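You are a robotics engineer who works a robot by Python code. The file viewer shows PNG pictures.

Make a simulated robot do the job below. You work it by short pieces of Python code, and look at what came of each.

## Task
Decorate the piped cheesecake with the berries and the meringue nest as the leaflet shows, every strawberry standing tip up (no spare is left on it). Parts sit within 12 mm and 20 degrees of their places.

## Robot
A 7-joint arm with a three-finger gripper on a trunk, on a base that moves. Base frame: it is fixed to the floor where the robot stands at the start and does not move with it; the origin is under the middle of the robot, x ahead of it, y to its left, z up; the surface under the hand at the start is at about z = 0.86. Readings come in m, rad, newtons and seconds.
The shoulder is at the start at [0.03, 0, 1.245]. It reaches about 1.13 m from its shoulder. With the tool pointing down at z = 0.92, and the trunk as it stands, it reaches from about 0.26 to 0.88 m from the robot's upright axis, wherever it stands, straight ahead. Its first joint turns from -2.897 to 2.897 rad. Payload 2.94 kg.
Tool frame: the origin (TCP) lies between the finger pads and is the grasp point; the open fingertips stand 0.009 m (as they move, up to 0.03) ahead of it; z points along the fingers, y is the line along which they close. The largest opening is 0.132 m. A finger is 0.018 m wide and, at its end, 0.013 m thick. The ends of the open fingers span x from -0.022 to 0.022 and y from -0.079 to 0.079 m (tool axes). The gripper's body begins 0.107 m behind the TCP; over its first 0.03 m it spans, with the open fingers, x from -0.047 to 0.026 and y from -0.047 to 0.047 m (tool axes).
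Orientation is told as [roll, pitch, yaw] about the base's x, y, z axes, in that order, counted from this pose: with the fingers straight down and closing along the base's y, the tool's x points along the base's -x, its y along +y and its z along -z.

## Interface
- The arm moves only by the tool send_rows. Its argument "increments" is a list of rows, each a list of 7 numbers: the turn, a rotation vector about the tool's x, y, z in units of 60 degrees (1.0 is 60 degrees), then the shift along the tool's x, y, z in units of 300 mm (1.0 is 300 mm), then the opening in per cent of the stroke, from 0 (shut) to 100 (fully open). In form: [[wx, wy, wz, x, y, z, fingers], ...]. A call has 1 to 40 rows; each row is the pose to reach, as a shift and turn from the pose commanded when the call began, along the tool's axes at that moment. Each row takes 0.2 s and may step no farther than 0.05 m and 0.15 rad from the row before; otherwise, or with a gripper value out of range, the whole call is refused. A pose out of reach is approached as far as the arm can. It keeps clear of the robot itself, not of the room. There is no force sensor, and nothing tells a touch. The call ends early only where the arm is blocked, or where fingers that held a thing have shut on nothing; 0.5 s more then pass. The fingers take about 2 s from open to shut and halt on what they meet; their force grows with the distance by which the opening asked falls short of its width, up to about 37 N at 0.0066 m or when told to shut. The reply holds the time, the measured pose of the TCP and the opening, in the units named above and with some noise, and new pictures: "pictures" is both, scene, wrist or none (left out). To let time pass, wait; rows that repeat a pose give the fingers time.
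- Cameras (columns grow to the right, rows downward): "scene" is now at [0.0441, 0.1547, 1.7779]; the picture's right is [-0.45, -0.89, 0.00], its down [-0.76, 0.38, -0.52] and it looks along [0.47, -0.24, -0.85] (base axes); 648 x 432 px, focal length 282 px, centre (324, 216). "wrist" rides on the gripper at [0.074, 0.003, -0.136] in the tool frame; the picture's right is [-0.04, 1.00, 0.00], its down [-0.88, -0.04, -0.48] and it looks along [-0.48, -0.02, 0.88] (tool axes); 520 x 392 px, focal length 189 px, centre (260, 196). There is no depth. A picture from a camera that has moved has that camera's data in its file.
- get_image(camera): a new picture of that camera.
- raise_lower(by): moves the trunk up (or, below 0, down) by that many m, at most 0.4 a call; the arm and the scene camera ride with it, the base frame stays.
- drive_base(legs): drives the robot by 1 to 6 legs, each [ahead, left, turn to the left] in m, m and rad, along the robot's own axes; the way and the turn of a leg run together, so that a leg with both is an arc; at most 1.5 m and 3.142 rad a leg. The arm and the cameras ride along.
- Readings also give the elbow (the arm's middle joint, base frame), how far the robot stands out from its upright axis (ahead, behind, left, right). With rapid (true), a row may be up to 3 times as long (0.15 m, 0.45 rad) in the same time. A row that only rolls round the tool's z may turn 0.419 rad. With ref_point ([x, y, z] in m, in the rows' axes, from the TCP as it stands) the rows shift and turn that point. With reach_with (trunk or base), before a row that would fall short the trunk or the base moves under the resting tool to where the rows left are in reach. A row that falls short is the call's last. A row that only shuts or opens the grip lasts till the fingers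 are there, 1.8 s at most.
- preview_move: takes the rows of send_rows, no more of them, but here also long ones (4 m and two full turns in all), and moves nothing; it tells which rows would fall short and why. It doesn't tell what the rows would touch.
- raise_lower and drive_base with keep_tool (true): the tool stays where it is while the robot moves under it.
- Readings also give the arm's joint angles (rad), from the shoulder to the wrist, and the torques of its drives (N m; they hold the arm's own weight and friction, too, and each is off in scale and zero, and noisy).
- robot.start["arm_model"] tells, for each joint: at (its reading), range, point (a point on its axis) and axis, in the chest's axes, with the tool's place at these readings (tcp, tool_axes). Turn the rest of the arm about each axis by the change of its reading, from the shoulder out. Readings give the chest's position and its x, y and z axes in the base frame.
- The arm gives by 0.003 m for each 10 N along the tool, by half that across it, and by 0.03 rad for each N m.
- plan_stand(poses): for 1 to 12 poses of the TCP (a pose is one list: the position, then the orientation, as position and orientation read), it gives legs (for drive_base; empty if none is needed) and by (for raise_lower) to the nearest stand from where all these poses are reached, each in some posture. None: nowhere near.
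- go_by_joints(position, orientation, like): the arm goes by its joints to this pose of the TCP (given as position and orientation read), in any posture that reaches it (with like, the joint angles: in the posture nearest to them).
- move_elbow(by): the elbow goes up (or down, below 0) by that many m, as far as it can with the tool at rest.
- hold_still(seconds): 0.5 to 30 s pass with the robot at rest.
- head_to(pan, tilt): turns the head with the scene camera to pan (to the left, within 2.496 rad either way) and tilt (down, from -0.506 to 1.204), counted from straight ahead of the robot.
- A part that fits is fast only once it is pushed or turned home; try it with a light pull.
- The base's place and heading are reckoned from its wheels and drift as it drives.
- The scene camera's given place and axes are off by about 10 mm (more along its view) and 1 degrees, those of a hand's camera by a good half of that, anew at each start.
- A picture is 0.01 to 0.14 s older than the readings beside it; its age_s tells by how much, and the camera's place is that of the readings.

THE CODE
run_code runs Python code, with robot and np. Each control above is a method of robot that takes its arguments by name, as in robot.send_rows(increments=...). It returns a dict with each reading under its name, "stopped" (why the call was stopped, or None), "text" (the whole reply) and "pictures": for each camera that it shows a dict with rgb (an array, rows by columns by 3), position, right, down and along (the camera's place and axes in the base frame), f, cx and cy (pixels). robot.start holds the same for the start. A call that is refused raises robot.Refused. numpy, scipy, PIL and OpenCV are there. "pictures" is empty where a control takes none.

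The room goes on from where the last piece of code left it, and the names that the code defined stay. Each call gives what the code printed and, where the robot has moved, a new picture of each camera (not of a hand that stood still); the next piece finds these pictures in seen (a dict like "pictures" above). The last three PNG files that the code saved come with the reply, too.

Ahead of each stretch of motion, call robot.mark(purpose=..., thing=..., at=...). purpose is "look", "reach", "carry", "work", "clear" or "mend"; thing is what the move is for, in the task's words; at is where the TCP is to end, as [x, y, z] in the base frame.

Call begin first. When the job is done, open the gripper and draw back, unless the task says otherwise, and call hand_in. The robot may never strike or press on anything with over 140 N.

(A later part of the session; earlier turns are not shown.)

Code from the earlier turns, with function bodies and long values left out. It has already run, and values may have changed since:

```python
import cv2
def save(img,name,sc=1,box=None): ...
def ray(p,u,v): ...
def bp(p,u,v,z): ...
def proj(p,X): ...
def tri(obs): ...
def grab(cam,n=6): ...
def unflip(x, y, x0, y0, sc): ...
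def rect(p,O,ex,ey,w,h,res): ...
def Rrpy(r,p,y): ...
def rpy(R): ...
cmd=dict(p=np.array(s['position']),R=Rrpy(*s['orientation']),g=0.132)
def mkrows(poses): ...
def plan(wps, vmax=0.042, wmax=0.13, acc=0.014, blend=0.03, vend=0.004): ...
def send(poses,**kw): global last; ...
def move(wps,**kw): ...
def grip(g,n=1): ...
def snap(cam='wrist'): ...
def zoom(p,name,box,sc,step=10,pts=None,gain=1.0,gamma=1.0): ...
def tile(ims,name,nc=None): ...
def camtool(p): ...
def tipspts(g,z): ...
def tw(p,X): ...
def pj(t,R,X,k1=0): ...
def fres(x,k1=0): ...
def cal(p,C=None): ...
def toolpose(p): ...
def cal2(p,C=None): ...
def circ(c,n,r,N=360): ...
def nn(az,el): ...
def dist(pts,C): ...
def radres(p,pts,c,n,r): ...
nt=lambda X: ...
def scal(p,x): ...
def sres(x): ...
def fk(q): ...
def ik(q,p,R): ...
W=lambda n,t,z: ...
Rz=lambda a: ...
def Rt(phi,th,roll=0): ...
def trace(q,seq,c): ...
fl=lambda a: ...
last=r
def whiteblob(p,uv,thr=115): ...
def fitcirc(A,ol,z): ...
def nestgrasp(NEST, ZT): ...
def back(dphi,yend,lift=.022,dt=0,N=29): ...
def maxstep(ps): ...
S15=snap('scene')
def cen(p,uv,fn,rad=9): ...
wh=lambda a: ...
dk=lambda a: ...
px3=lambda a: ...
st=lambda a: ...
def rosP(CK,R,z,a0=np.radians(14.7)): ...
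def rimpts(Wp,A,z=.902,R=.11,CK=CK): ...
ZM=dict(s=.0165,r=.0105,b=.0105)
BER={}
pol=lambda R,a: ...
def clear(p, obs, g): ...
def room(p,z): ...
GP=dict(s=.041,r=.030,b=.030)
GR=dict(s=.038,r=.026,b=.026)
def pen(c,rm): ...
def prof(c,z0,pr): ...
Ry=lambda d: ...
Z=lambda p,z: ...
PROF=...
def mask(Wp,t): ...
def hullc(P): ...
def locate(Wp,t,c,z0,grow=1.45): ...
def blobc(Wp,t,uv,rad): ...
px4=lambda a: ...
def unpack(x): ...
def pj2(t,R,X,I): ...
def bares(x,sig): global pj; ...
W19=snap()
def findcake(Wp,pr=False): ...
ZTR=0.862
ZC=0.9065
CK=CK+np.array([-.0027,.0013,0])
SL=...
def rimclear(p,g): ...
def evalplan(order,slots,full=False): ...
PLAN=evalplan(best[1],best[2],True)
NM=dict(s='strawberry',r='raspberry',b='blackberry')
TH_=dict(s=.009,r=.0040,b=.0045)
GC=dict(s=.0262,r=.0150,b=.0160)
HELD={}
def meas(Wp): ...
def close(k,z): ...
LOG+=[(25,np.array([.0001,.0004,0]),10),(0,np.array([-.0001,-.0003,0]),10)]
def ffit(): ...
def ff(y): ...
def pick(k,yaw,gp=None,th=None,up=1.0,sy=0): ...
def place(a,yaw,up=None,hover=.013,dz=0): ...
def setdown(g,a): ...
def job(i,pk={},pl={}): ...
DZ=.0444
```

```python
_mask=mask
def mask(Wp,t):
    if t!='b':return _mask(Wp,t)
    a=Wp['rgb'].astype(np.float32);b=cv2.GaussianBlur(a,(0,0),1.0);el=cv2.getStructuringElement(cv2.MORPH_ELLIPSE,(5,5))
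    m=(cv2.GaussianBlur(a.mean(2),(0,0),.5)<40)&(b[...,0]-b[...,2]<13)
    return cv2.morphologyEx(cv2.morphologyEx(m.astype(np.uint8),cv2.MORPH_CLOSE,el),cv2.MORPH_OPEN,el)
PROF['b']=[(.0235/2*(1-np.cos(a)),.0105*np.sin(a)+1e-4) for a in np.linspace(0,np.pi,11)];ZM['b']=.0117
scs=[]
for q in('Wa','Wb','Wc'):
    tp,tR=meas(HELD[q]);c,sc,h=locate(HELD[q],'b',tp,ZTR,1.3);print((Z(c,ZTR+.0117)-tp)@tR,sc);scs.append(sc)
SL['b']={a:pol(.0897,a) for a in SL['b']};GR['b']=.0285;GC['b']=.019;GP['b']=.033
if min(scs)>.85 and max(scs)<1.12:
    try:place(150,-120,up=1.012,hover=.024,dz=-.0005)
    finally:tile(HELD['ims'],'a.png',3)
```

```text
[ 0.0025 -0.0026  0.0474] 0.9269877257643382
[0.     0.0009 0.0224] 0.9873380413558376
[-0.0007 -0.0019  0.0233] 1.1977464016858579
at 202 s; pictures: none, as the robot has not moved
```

```python
def place(a,yaw,up=None,hover=.024,dz=0):
    k=HELD['k'];t=k[0];R=Ry(yaw);f0=ff(yaw);g=Z(SL[t][a]+f0,HELD['z']+DZ+dz)
    tp,tR=meas(HELD['Wb']);off=(Z(locate(HELD['Wb'],t,tp,ZTR,1.3)[0],ZTR+ZM[t])-tp)@tR
    robot.mark(purpose='carry',thing=NM[t],at=fl(g))
    move([(Z(cmd['p'],up-.006),None,None),(Z(g,up),R,None),(g+[0,0,hover],None,None)],blend=.03)
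    Wa=snap();tp,tR=meas(Wa);e=tp-cmd['p'];d,n,sd=findcake(Wa);HELD['Wp']=Wa
    print(' pre err',np.round(e*1000,1),'cake',np.round(d*1000,1),'ff',np.round(f0*1000,1),n,round(sd*1000,1),'in tool',np.round(off*1000,1),last['joint torques'][1:4])
    HELD['ims'].append(zoom(Wa,None,(220,140,300,220),5,gamma=.7,step=0));LOG.append((yaw,d,n))
    assert abs(last['opening']-HELD['w'])<.0015 and n>=3 and np.linalg.norm(d-f0)<.006,'check'
    cmd['p']=cmd['p']+.6*e;g=g+d-f0-R[:,0]*np.clip(off[0],-.003,.003)*.4
    setdown(g,a)
try:place(150,-120,up=1.012,dz=-.0005)
finally:tile(HELD['ims'],'a.png',3)
```

```text
t 205.8 pos [0.2637, -0.5501, 0.9657] err mm [1.7 0.9 1.3] rpy [-0.005, 0.002, -2.417] open 0.0219
 pre err [0.  0.5 0.5] cake [-2.9  0.1  0. ] ff [-3.1 -0.5  0. ] 4 0.3 in tool [ 0.   0.9 22.4] [-22.18, -17.59, -8.0]
t 207.1 pos [0.2638, -0.5484, 0.9404] err mm [ 1.6  2.  -0. ] rpy [-0.003, 0.002, -2.417] open 0.0219
 at err [-0.7  0.8 -1. ] [-23.58, -17.65, -6.64]
t 207.9 pos [0.2642, -0.5488, 0.9401] err mm [ 2.   1.6 -0.3] rpy [-0.003, 0.002, -2.417] open 0.0283
 released: off place mm [1.1 1.9] 1.23 dz -0.3 [-23.29, -17.38, -7.33]
at 208 s; pictures: scene, wrist, a.png
```

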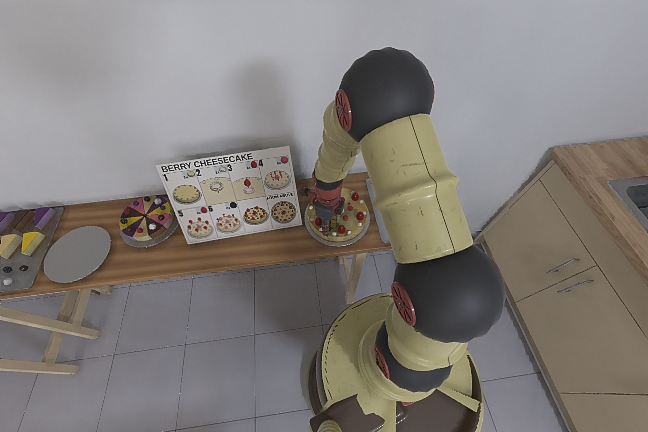

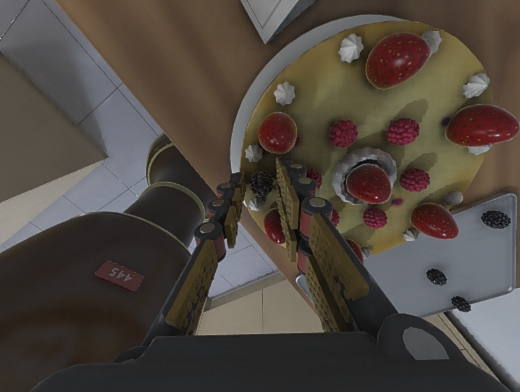

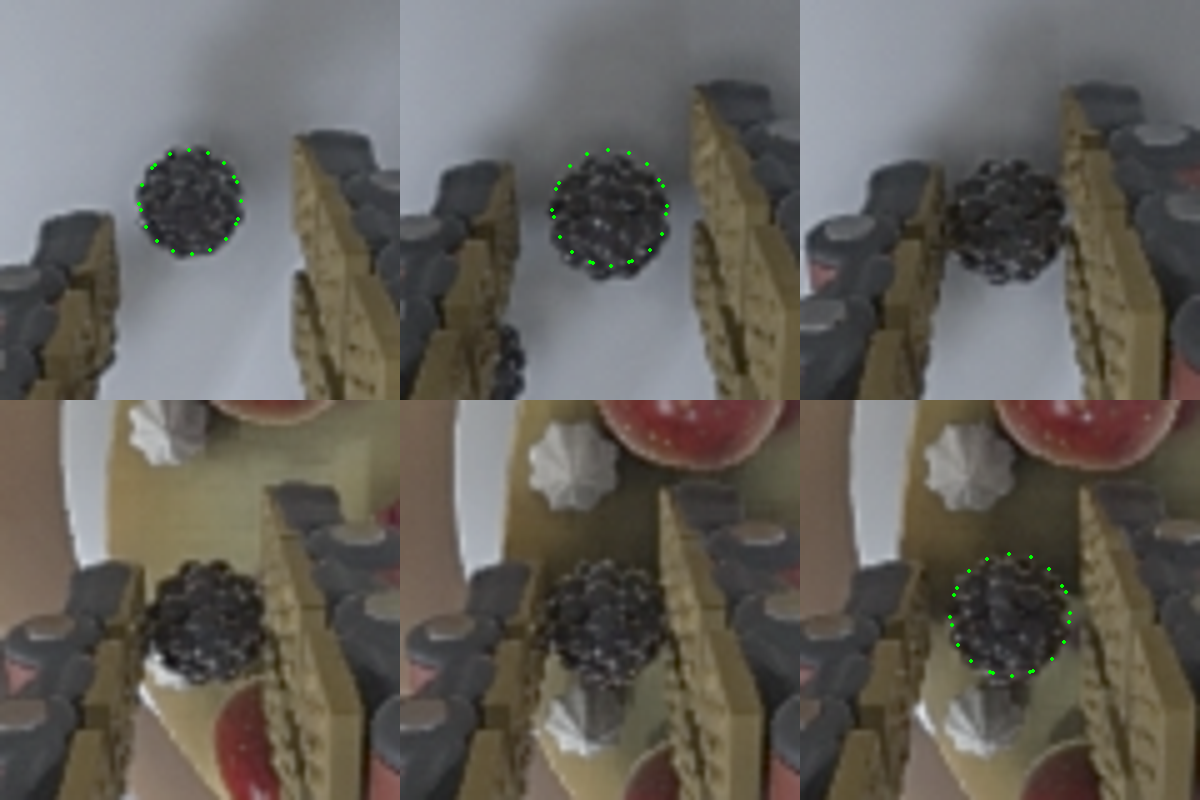

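```python
TH_['b']=.0055
job(13,dict(up=1.012),dict(up=1.012,dz=-.0003))
A=cal2(W19);print('b0',nt(locate(W19,'b',BER['b0'],ZTR)[0]),'rim L',nt(bp(A,268,245,.866)),nt(bp(A,270.5,245,.866)),'rim back',nt(bp(A,258,261,.866)),nt(bp(A,258,264.5,.866)))
```

```text
== ('b4', -150, -75, -60, 7.7, 5.7)
t 212.2 pos [0.1757, -0.9305, 0.9192] err mm [-0.   1.2 -1.8] rpy [-0.002, 0.0, -1.631] open 0.0334
 pre err [-0.3  0.7 -2.6] berry shift [-2.1  5.   0. ] scale 0.95
t 213.5 pos [0.1743, -0.9252, 0.8983] err mm [0.7 1.6 0.8] rpy [-0.002, 0.0, -1.631] open 0.0334
 at err [ 0.4  1.1 -0.4] in tool [-0.4 -1.4 23.4] 1.02 [-30.78, -19.42, -8.44]
t 214.9 pos [0.1766, -0.9259, 0.896] err mm [ 3.   0.9 -1.5] rpy [-0.004, 0.002, -1.631] open 0.0219
 grasp z 0.8967
t 218.8 pos [0.2371, -0.6352, 0.9652] err mm [2.3 1.4 0.4] rpy [-0.001, 0.0, -1.368] open 0.0219
 pre err [0.7 0.1 0.5] cake [-1.9 -0.8  0. ] ff [-1.8 -1.1  0. ] 5 0.3 in tool [-0.5 -1.7 23.4] [-21.54, -17.78, -7.96]
t 220.1 pos [0.2369, -0.636, 0.9427] err mm [2.2 0.1 1.9] rpy [-0.001, 0.0, -1.368] open 0.0219
 at err [ 0.  -1.2  1.2] [-21.97, -17.63, -7.61]
t 221.1 pos [0.2374, -0.6356, 0.9422] err mm [2.7 0.5 1.4] rpy [-0.001, 0.0, -1.368] open 0.028
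 released: off place mm [ 3.7 -1.3] 1.24 dz -0.5 [-22.57, -17.43, -7.29]
b0 [ 0.6341 -0.6594  0.    ] rim L [ 0.6311 -0.6361  0.866 ] [ 0.6307 -0.6333  0.866 ] rim back [ 0.6577 -0.6442  0.866 ] [ 0.6635 -0.6434  0.866 ]
at 221 s; pictures: scene, wrist, j13.png
```

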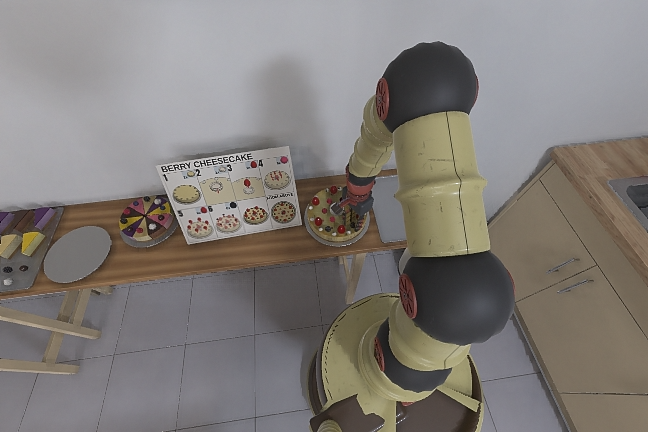

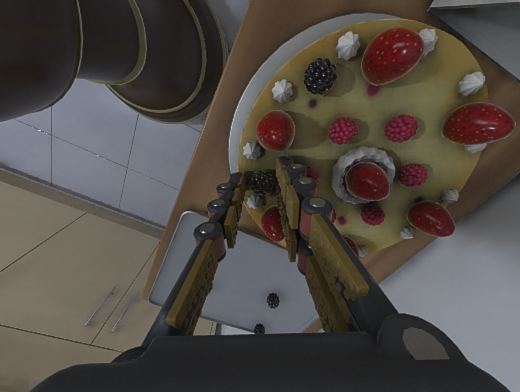

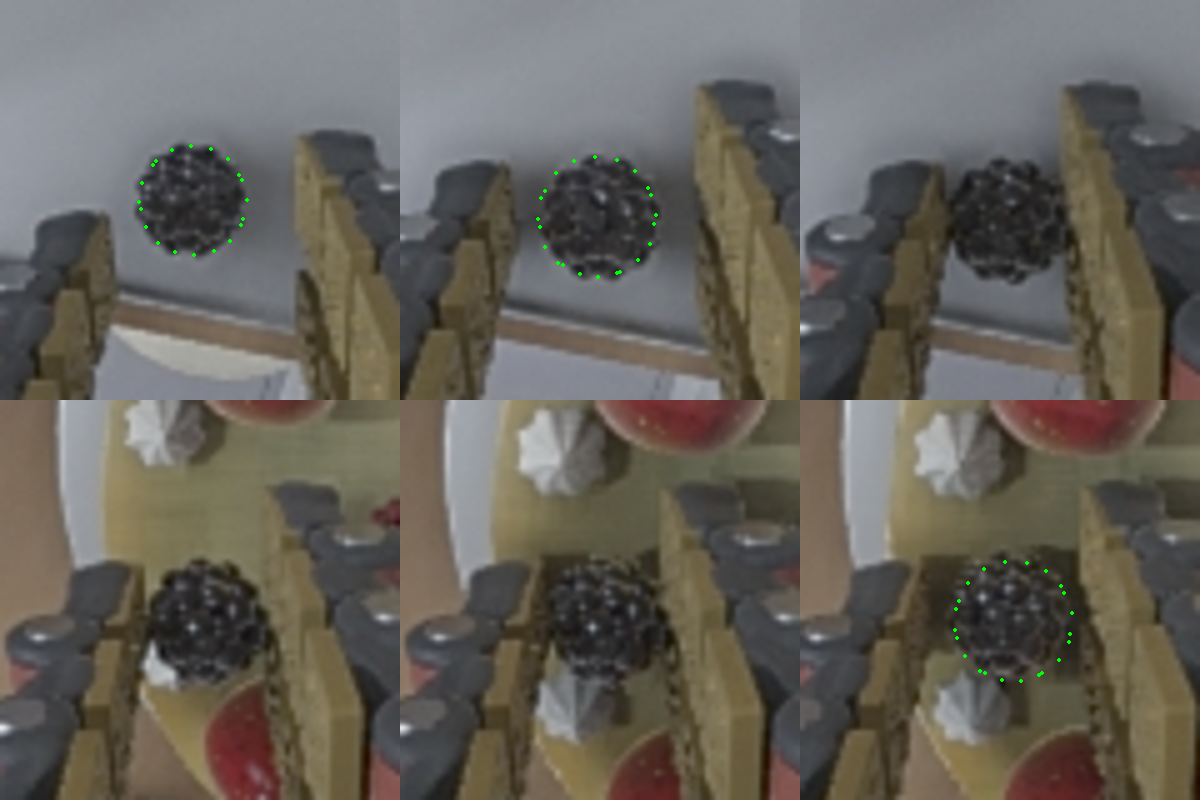

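```python
job(14,dict(up=1.012,th=.0075,gp=.032),dict(up=1.008,dz=-.0005))
```

```text
== ('b0', -90, 0, 0, 1.9, 5.7)
t 225.4 pos [0.3972, -0.8247, 0.9241] err mm [-0.9 -0.5  3.1] rpy [0.004, 0.002, -0.32] open 0.032
 pre err [-0.5 -1.1  2.2] berry shift [-1.2  0.8  0. ] scale 0.94
t 226.4 pos [0.3976, -0.8242, 0.9011] err mm [ 0.7 -0.8  1.6] rpy [0.006, 0.004, -0.32] open 0.032
 at err [ 2.1 -0.4  0.8] in tool [ 1.1 -0.7 26.6] 0.99 [-36.15, -21.3, -10.52]
t 227.6 pos [0.3976, -0.8238, 0.901] err mm [ 0.7 -0.4  1.5] rpy [0.003, 0.006, -0.321] open 0.0222
 grasp z 0.9002
t 230.4 pos [0.2972, -0.7016, 0.9699] err mm [1.8 1.5 1.8] rpy [0.001, 0.004, -0.321] open 0.0222
 pre err [1.7 0.2 1. ] cake [-1.1 -0.   0. ] ff [-0.6 -0.3  0. ] 8 0.6 in tool [ 1.1 -0.7 26.6] [-26.15, -19.31, -9.33]
t 231.5 pos [0.2953, -0.7021, 0.944] err mm [-0.   0.8 -0.1] rpy [0.001, 0.006, -0.321] open 0.0222
 at err [-0.1  0.6 -0.7] [-28.15, -18.84, -8.45]
t 232.3 pos [0.2953, -0.7024, 0.9438] err mm [-0.   0.5 -0.3] rpy [0.001, 0.006, -0.321] open 0.0284
 released: off place mm [3.2 1. ] 1.19 dz -0.2 [-27.32, -19.05, -8.53]
at 232 s; pictures: scene, wrist, j14.png
```

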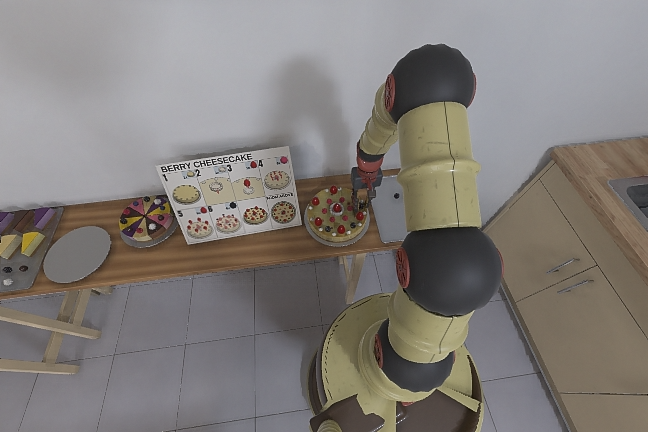

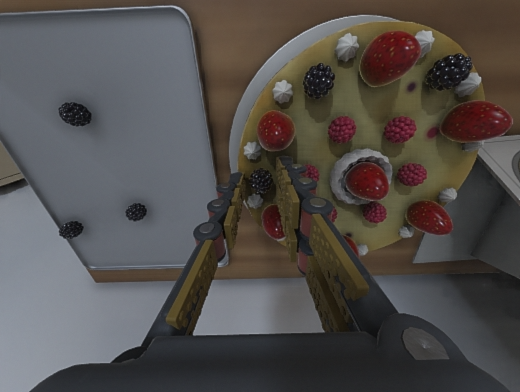

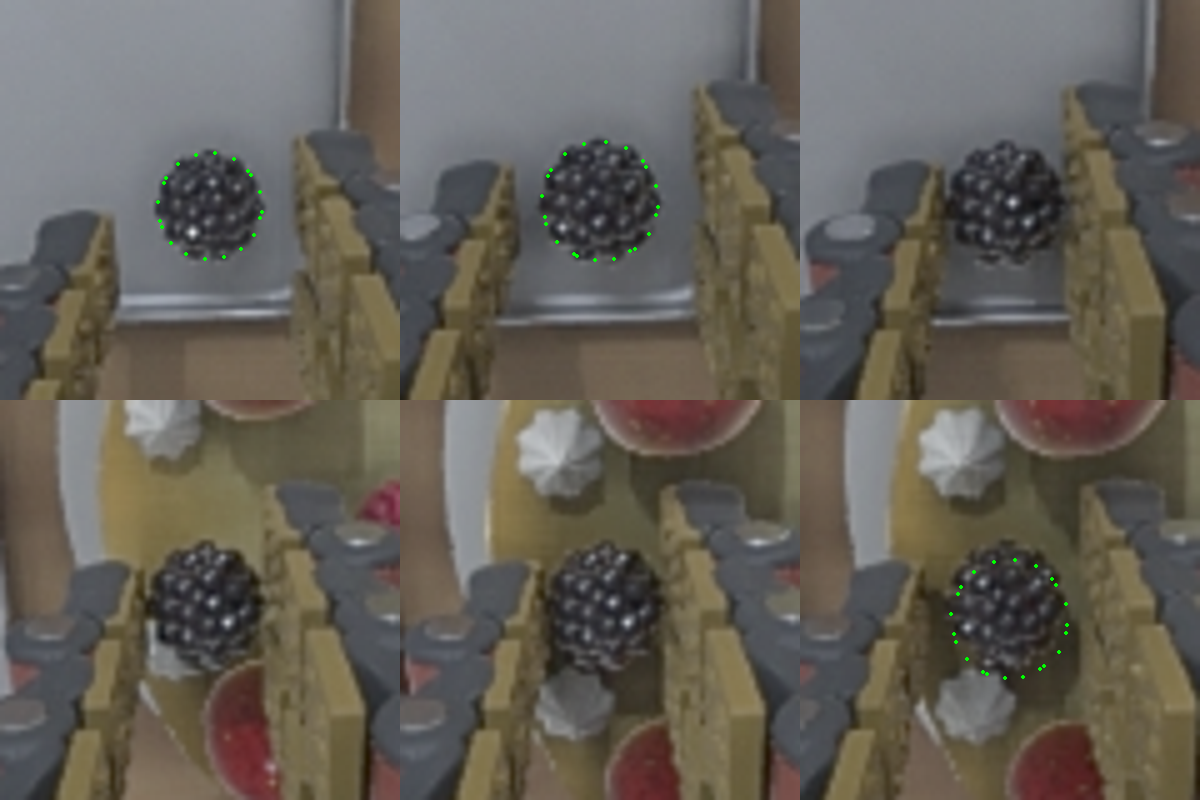

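```python
PLAN[16]=('b1',30,75,120,0,0)
job(15,dict(up=1.012),dict(up=1.012,dz=-.0007))
job(16,dict(up=1.012,th=.0065),dict(up=1.012,dz=-.001))
```

```text
== ('b5', -30, 30, 60, 40.4, 5.7)
t 235.1 pos [0.1822, -0.8544, 0.9218] err mm [-0.7  0.2  0.8] rpy [0.002, -0.002, 0.204] open 0.033
 pre err [ 0.3  0.1 -0.6] berry shift [-1.2  2.5  0. ] scale 0.93
t 236.1 pos [0.1809, -0.8501, 0.8989] err mm [-0.8  2.   1.4] rpy [0.002, -0.002, 0.204] open 0.033
 at err [0.9 1.1 0.8] in tool [ 0.3 -1.1 24.6] 0.97 [-28.13, -18.58, -7.26]
t 237.1 pos [0.1811, -0.8506, 0.899] err mm [-0.6  1.5  1.5] rpy [0.004, -0.002, 0.204] open 0.022
 grasp z 0.8982
t 240.4 pos [0.3835, -0.6841, 0.9668] err mm [ 0.2 -0.3  0.9] rpy [0.0, 0.005, 0.73] open 0.022
 pre err [ 3.4  0.5 -0.2] cake [-1.4  1.2  0. ] ff [-0.6  1.1  0. ] 6 1.0 in tool [ 0.3 -1.1 24.6] [-31.5, -20.58, -10.42]
t 241.6 pos [0.3806, -0.6835, 0.9441] err mm [-2.   0.2  2.2] rpy [0.0, 0.005, 0.73] open 0.022
 at err [0.2 0.5 1.7] [-31.6, -20.17, -9.49]
t 242.6 pos [0.3795, -0.6821, 0.9426] err mm [-3.1  1.6  0.7] rpy [0.002, 0.005, 0.73] open 0.0284
 released: off place mm [-0.7  5.2] 1.32 dz -0.9 [-31.04, -20.34, -10.08]
== ('b1', 30, 75, 120, 0, 0)
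t 246.0 pos [0.2899, -0.9676, 0.9224] err mm [-0.7  1.1  1.4] rpy [-0.001, 0.0, 0.984] open 0.0334
 pre err [0.7 0.4 0.2] berry shift [-0.6  0.6  0. ] scale 0.97
t 247.3 pos [0.2858, -0.9681, 0.8977] err mm [-4.2  0.  -0.8] rpy [-0.001, 0.0, 0.984] open 0.0334
 at err [-2.2  1.2 -1.1] in tool [ 1.3 -1.3 23.7] 1.15 [-36.45, -21.31, -10.56]
t 248.0 pos [0.2868, -0.967, 0.8986] err mm [-3.2  1.1  0.1] rpy [0.001, 0.0, 0.984] open 0.022
 grasp z 0.8975
t 252.4 pos [0.4095, -0.5977, 0.9639] err mm [-1.   0.4 -1. ] rpy [0.005, -0.001, 1.774] open 0.0218
 pre err [-0.4  1.9 -1.6] cake [-1.9  0.8  0. ] ff [-1.9  1.8  0. ] 4 0.3 in tool [ 1.3 -1.3 23.7] [-31.63, -20.66, -10.22]
t 253.6 pos [0.4098, -0.6005, 0.942] err mm [-0.7 -1.9  1.1] rpy [0.005, -0.001, 1.774] open 0.0218
 at err [-0.6 -1.1  1.5] [-31.46, -20.24, -9.39]
t 254.3 pos [0.4099, -0.6005, 0.9415] err mm [-0.6 -1.9  0.6] rpy [0.002, -0.007, 1.775] open 0.028
 released: off place mm [-3.   1.3] 1.34 dz -1.5 [-32.05, -20.32, -10.16]
at 254 s; pictures: scene, wrist, j15.png, j16.png
```

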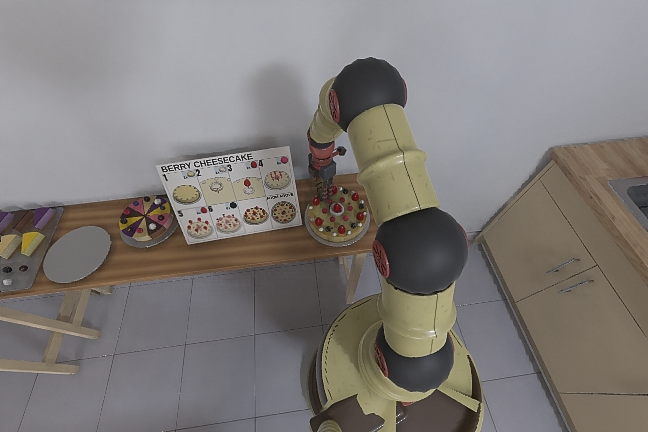

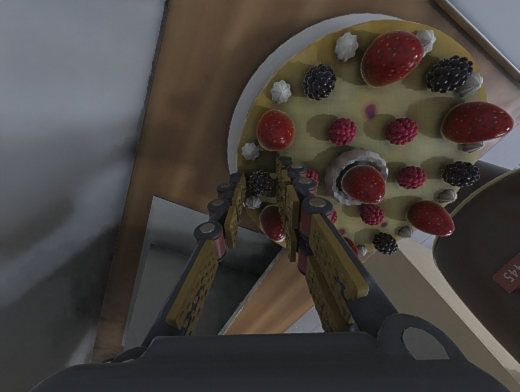

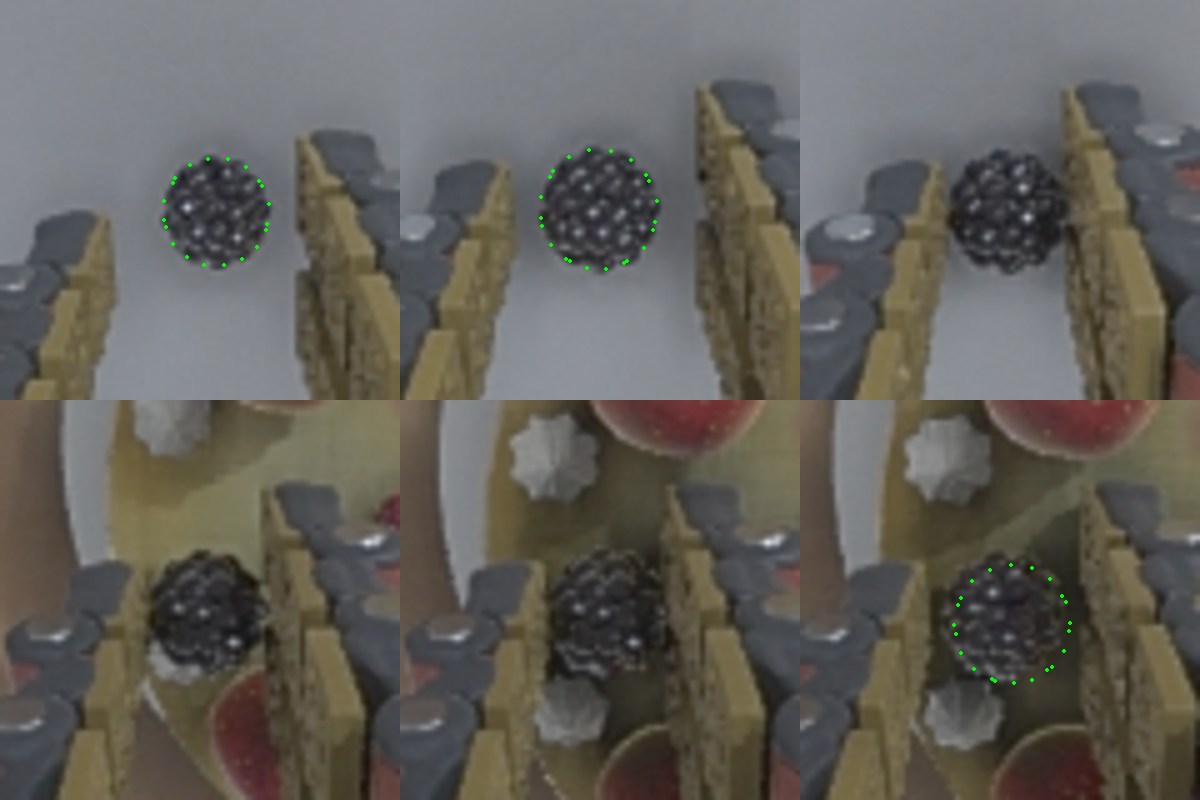

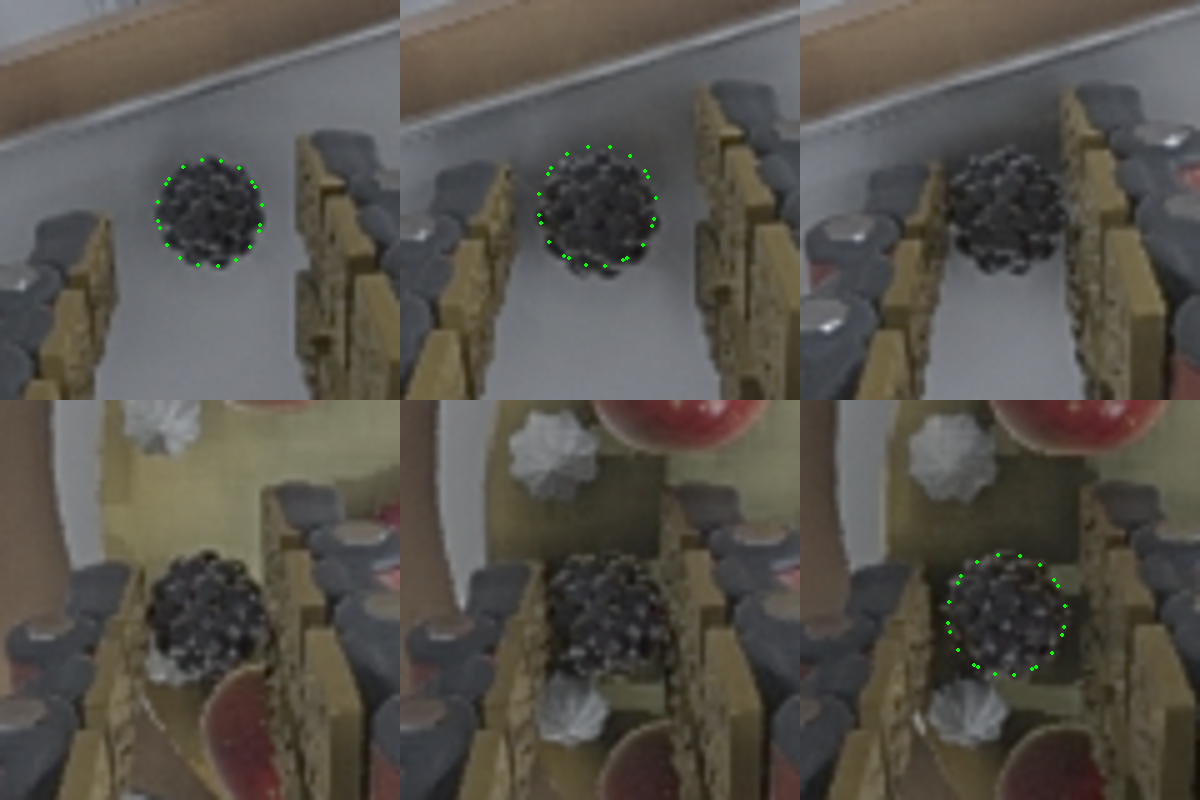

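```python
PLAN[17]=('b2',90,135,178,0,0)
pv=robot.preview_move(increments=mkrows([(Z(cmd['p'],1.01),cmd['R'],.03),(Z(BER['b2'],1.0),Ry(135),.03),(Z(BER['b2'],.897),Ry(135),.03),(Z(BER['b2'],1.0),Ry(135),.03),(Z(SL['b'][90],1.01),Ry(178),.03),(Z(SL['b'][90],.941),Ry(178),.03)]))['text'];print(pv)
if 'every row' in pv:job(17,dict(up=1.012),dict(up=1.012,dz=-.0008));print(last['joint angles'])
```

```text
every row is in reach
== ('b2', 90, 135, 178, 0, 0)
t 258.5 pos [0.2933, -0.8713, 0.9216] err mm [-3.  -1.6  0.6] rpy [-0.001, 0.001, 2.036] open 0.033
 pre err [-2.6 -0.3 -0.3] berry shift [-0.7  1.1  0. ] scale 0.94
t 259.7 pos [0.2942, -0.8703, 0.8983] err mm [-1.4 -1.7  0.8] rpy [-0.001, 0.0, 2.036] open 0.033
 at err [-2.8  0.  -0.5] in tool [ 1.2 -1.8 23.3] 1.0 [-33.56, -20.44, -9.34]
t 260.4 pos [0.2947, -0.87, 0.8984] err mm [-0.9 -1.4  0.9] rpy [-0.001, 0.0, 2.036] open 0.0223
 grasp z 0.897
t 264.5 pos [0.3491, -0.5312, 0.9662] err mm [-1.   0.5  1.6] rpy [0.001, -0.002, 2.784] open 0.0223
 pre err [-1.6  0.5  0.4] cake [-3.  -1.6  0. ] ff [-3.  1.  0.] 3 0.4 in tool [ 1.2 -1.8 23.3] [-27.51, -19.14, -8.96]
t 265.8 pos [0.3517, -0.5348, 0.9421] err mm [ 2.  -0.6  1.5] rpy [0.001, 0.0, 2.784] open 0.0223
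 at err [1.6 2.3 0.8] [-28.22, -18.75, -8.64]
t 266.8 pos [0.3517, -0.5349, 0.9421] err mm [ 2.  -0.7  1.5] rpy [0.001, -0.002, 2.784] open 0.0284
 released: off place mm [-1.4 -2.1] 1.31 dz 0.0 [-27.78, -19.33, -9.2]
[0.073, 0.326, 0.681, 1.604, -0.002, 0.527, -2.866]
at 267 s; pictures: scene, wrist, j17.png
```

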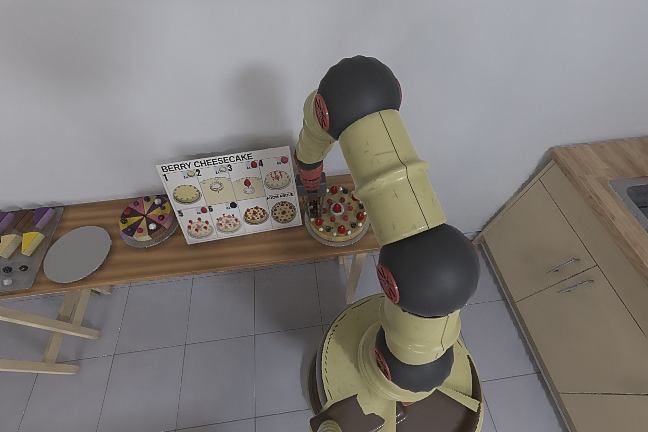

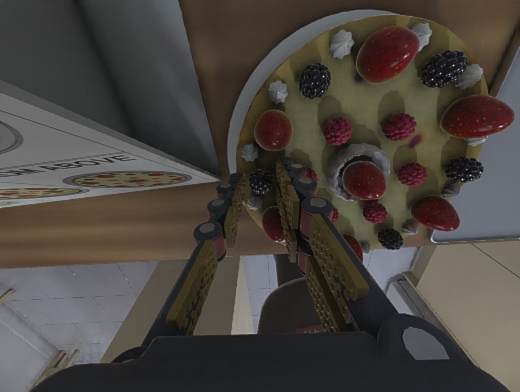

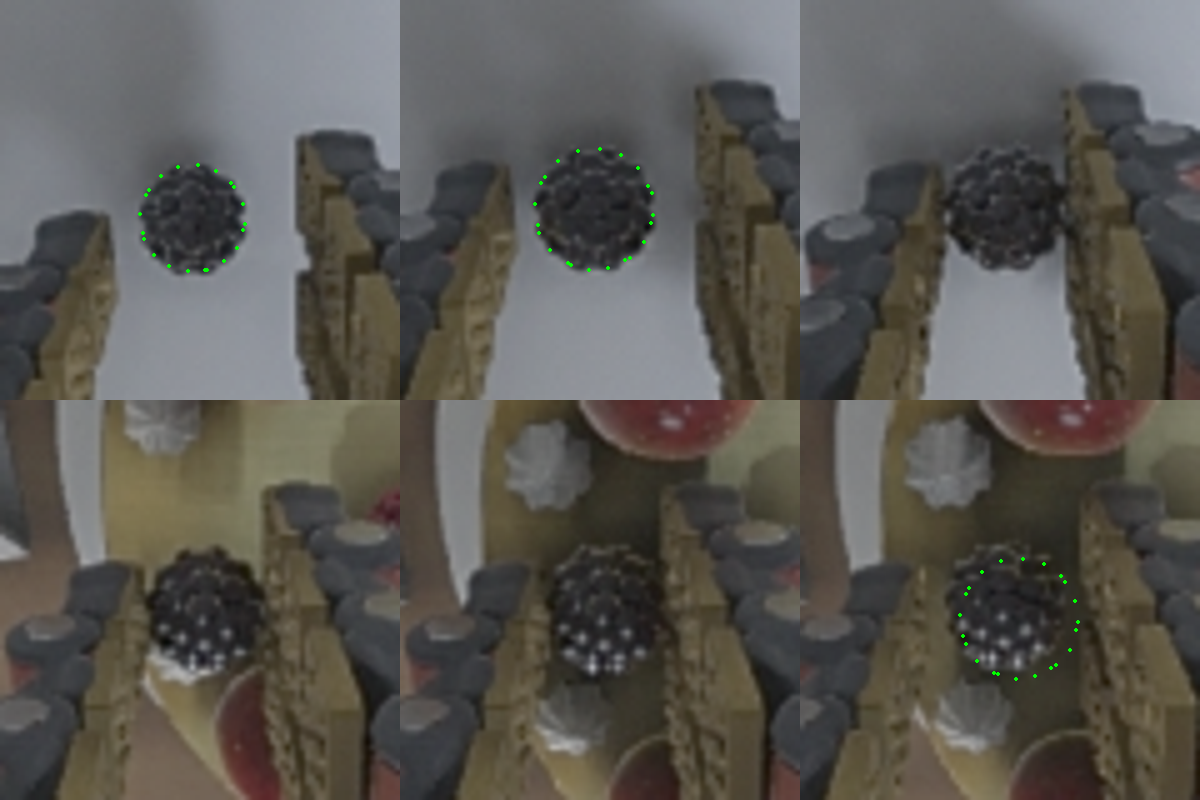

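```python
pe=W(.425,-.486,1.06)
robot.mark(purpose='clear',thing='cheesecake',at=fl(pe))
move([(Z(cmd['p'],1.025),None,None),(pe,Ry(165),.132)],blend=.03)
if last['opening']<.125:grip(.132,1)
WF=snap();SF=snap('scene');AF=cal2(WF);d,n,sd=findcake(WF);print(d,n,sd)
IDEAL={'s':.0875,'r':.048,'b':.0885};hs=[]
for t in SL:
    for a in SL[t]:
        P=pol(IDEAL[t],a)+d;c,sc,h=locate(WF,t,P,ZC,1.3);hs.append(hullc(proj(AF,prof(P,ZC,PROF[t])))[2]);print(t,a,np.round(np.linalg.norm(c-P)*1000,1),round(sc,2))
c,sc,h=locate(WF,'s',CK+d,ZC+.004,1.2);print('centre',np.round(np.linalg.norm(c-CK-d)*1000,1),sc)
hs.append(proj(AF,circ(Z(CK+d,ZC+.007),np.array([0,0,1.]),.0255,30)))
uv=proj(AF,Z(CK+d,ZC)).astype(int)
zoom(WF,'a.png',(uv[0]-100,max(0,uv[1]-110),uv[0]+100,uv[1]+85),6,gamma=.7,step=0,pts=np.concatenate(hs))
tile([zoom(q,None,(110,135,460,275),4,gamma=.8,step=0) for q in(S15,SF)],'b.png',1)
```

```text
t 269.2 pos [0.2523, -0.5947, 1.0616] err mm [ 0.6 -0.2  1.6] rpy [0.002, -0.002, 2.559] open 0.1317
[-0.004   0.0009  0.    ] 2 0.0009132668411508948
s -120 2.9 0.92
s -60 2.3 0.95
s 0 4.6 0.78
s 60 1.1 0.95
s 120 2.4 1.01
s 180 2.5 0.92
r -150 3.6 0.97
r -90 2.6 0.99
r -30 1.3 1.01
r 30 1.0 1.04
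r 90 1.8 1.0
r 150 4.1 1.0
b -150 3.9 0.9
b -90 2.4 0.94
b -30 4.4 0.8
b 30 1.9 0.97
b 90 3.6 0.97
b 150 3.2 0.88
centre 2.6 0.9658438118108781
at 269 s; pictures: scene, wrist, a.png, b.png
```

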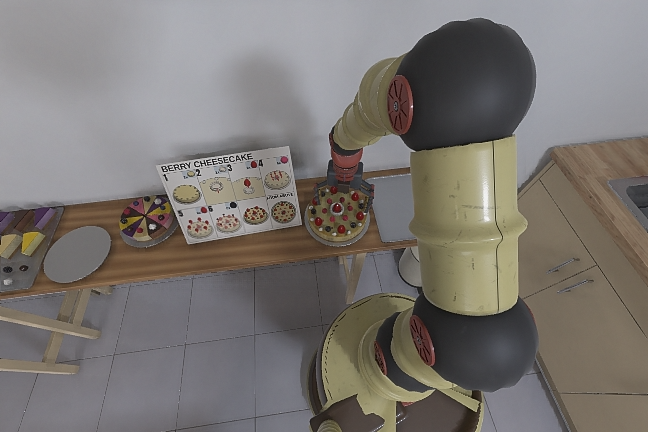

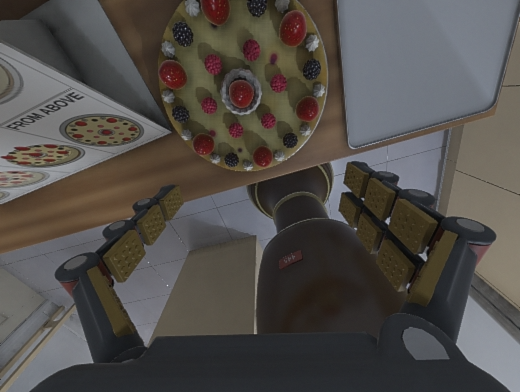

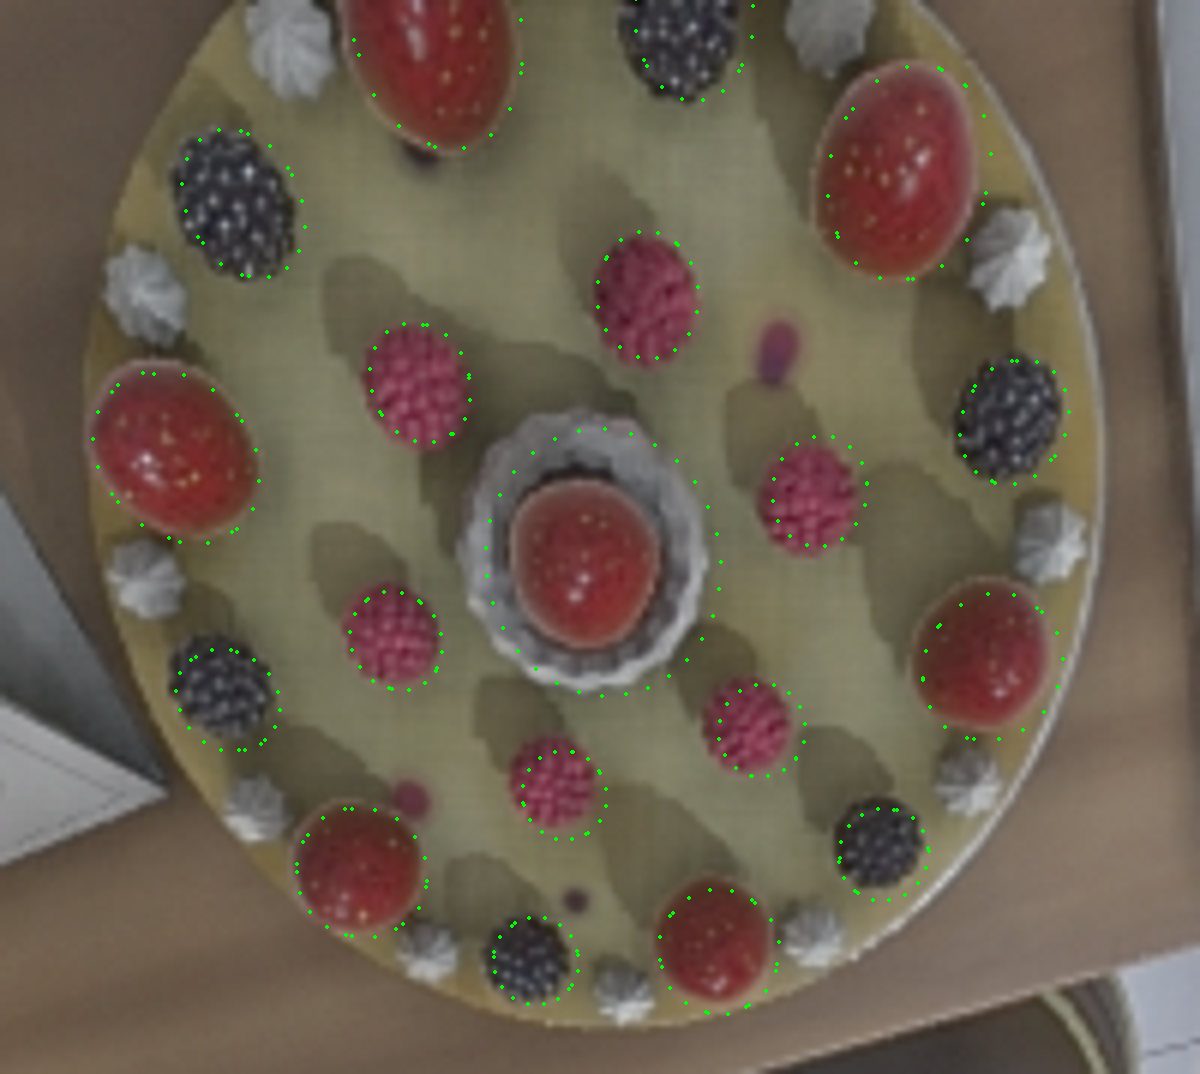

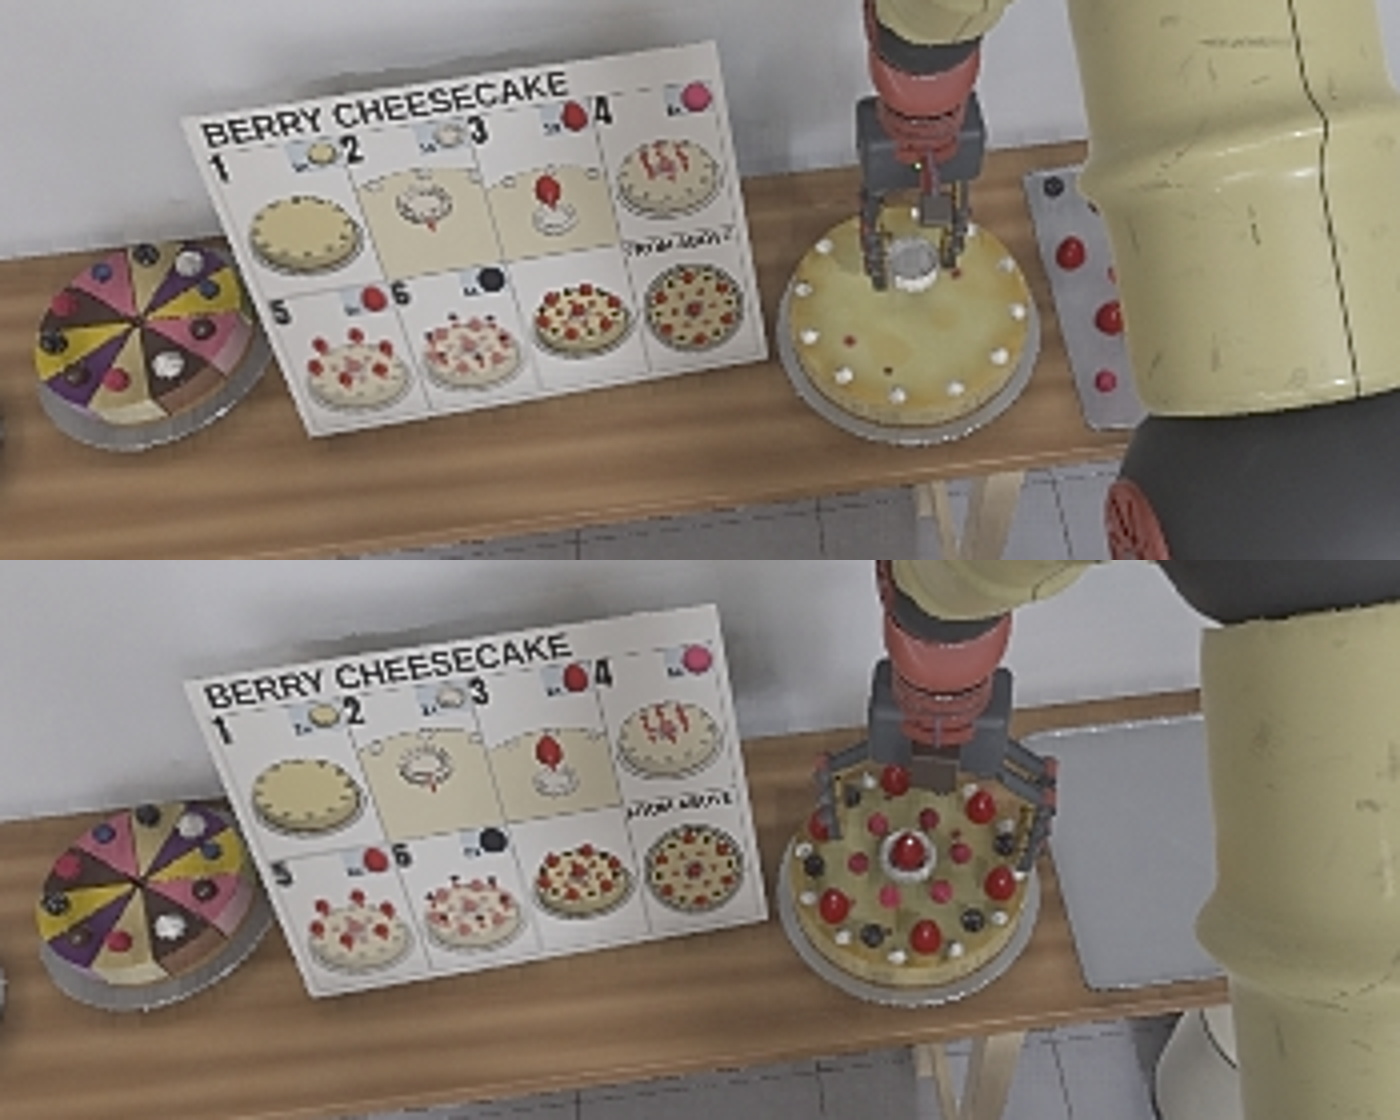

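Request:
hand_in()

```text
Handed in.
```

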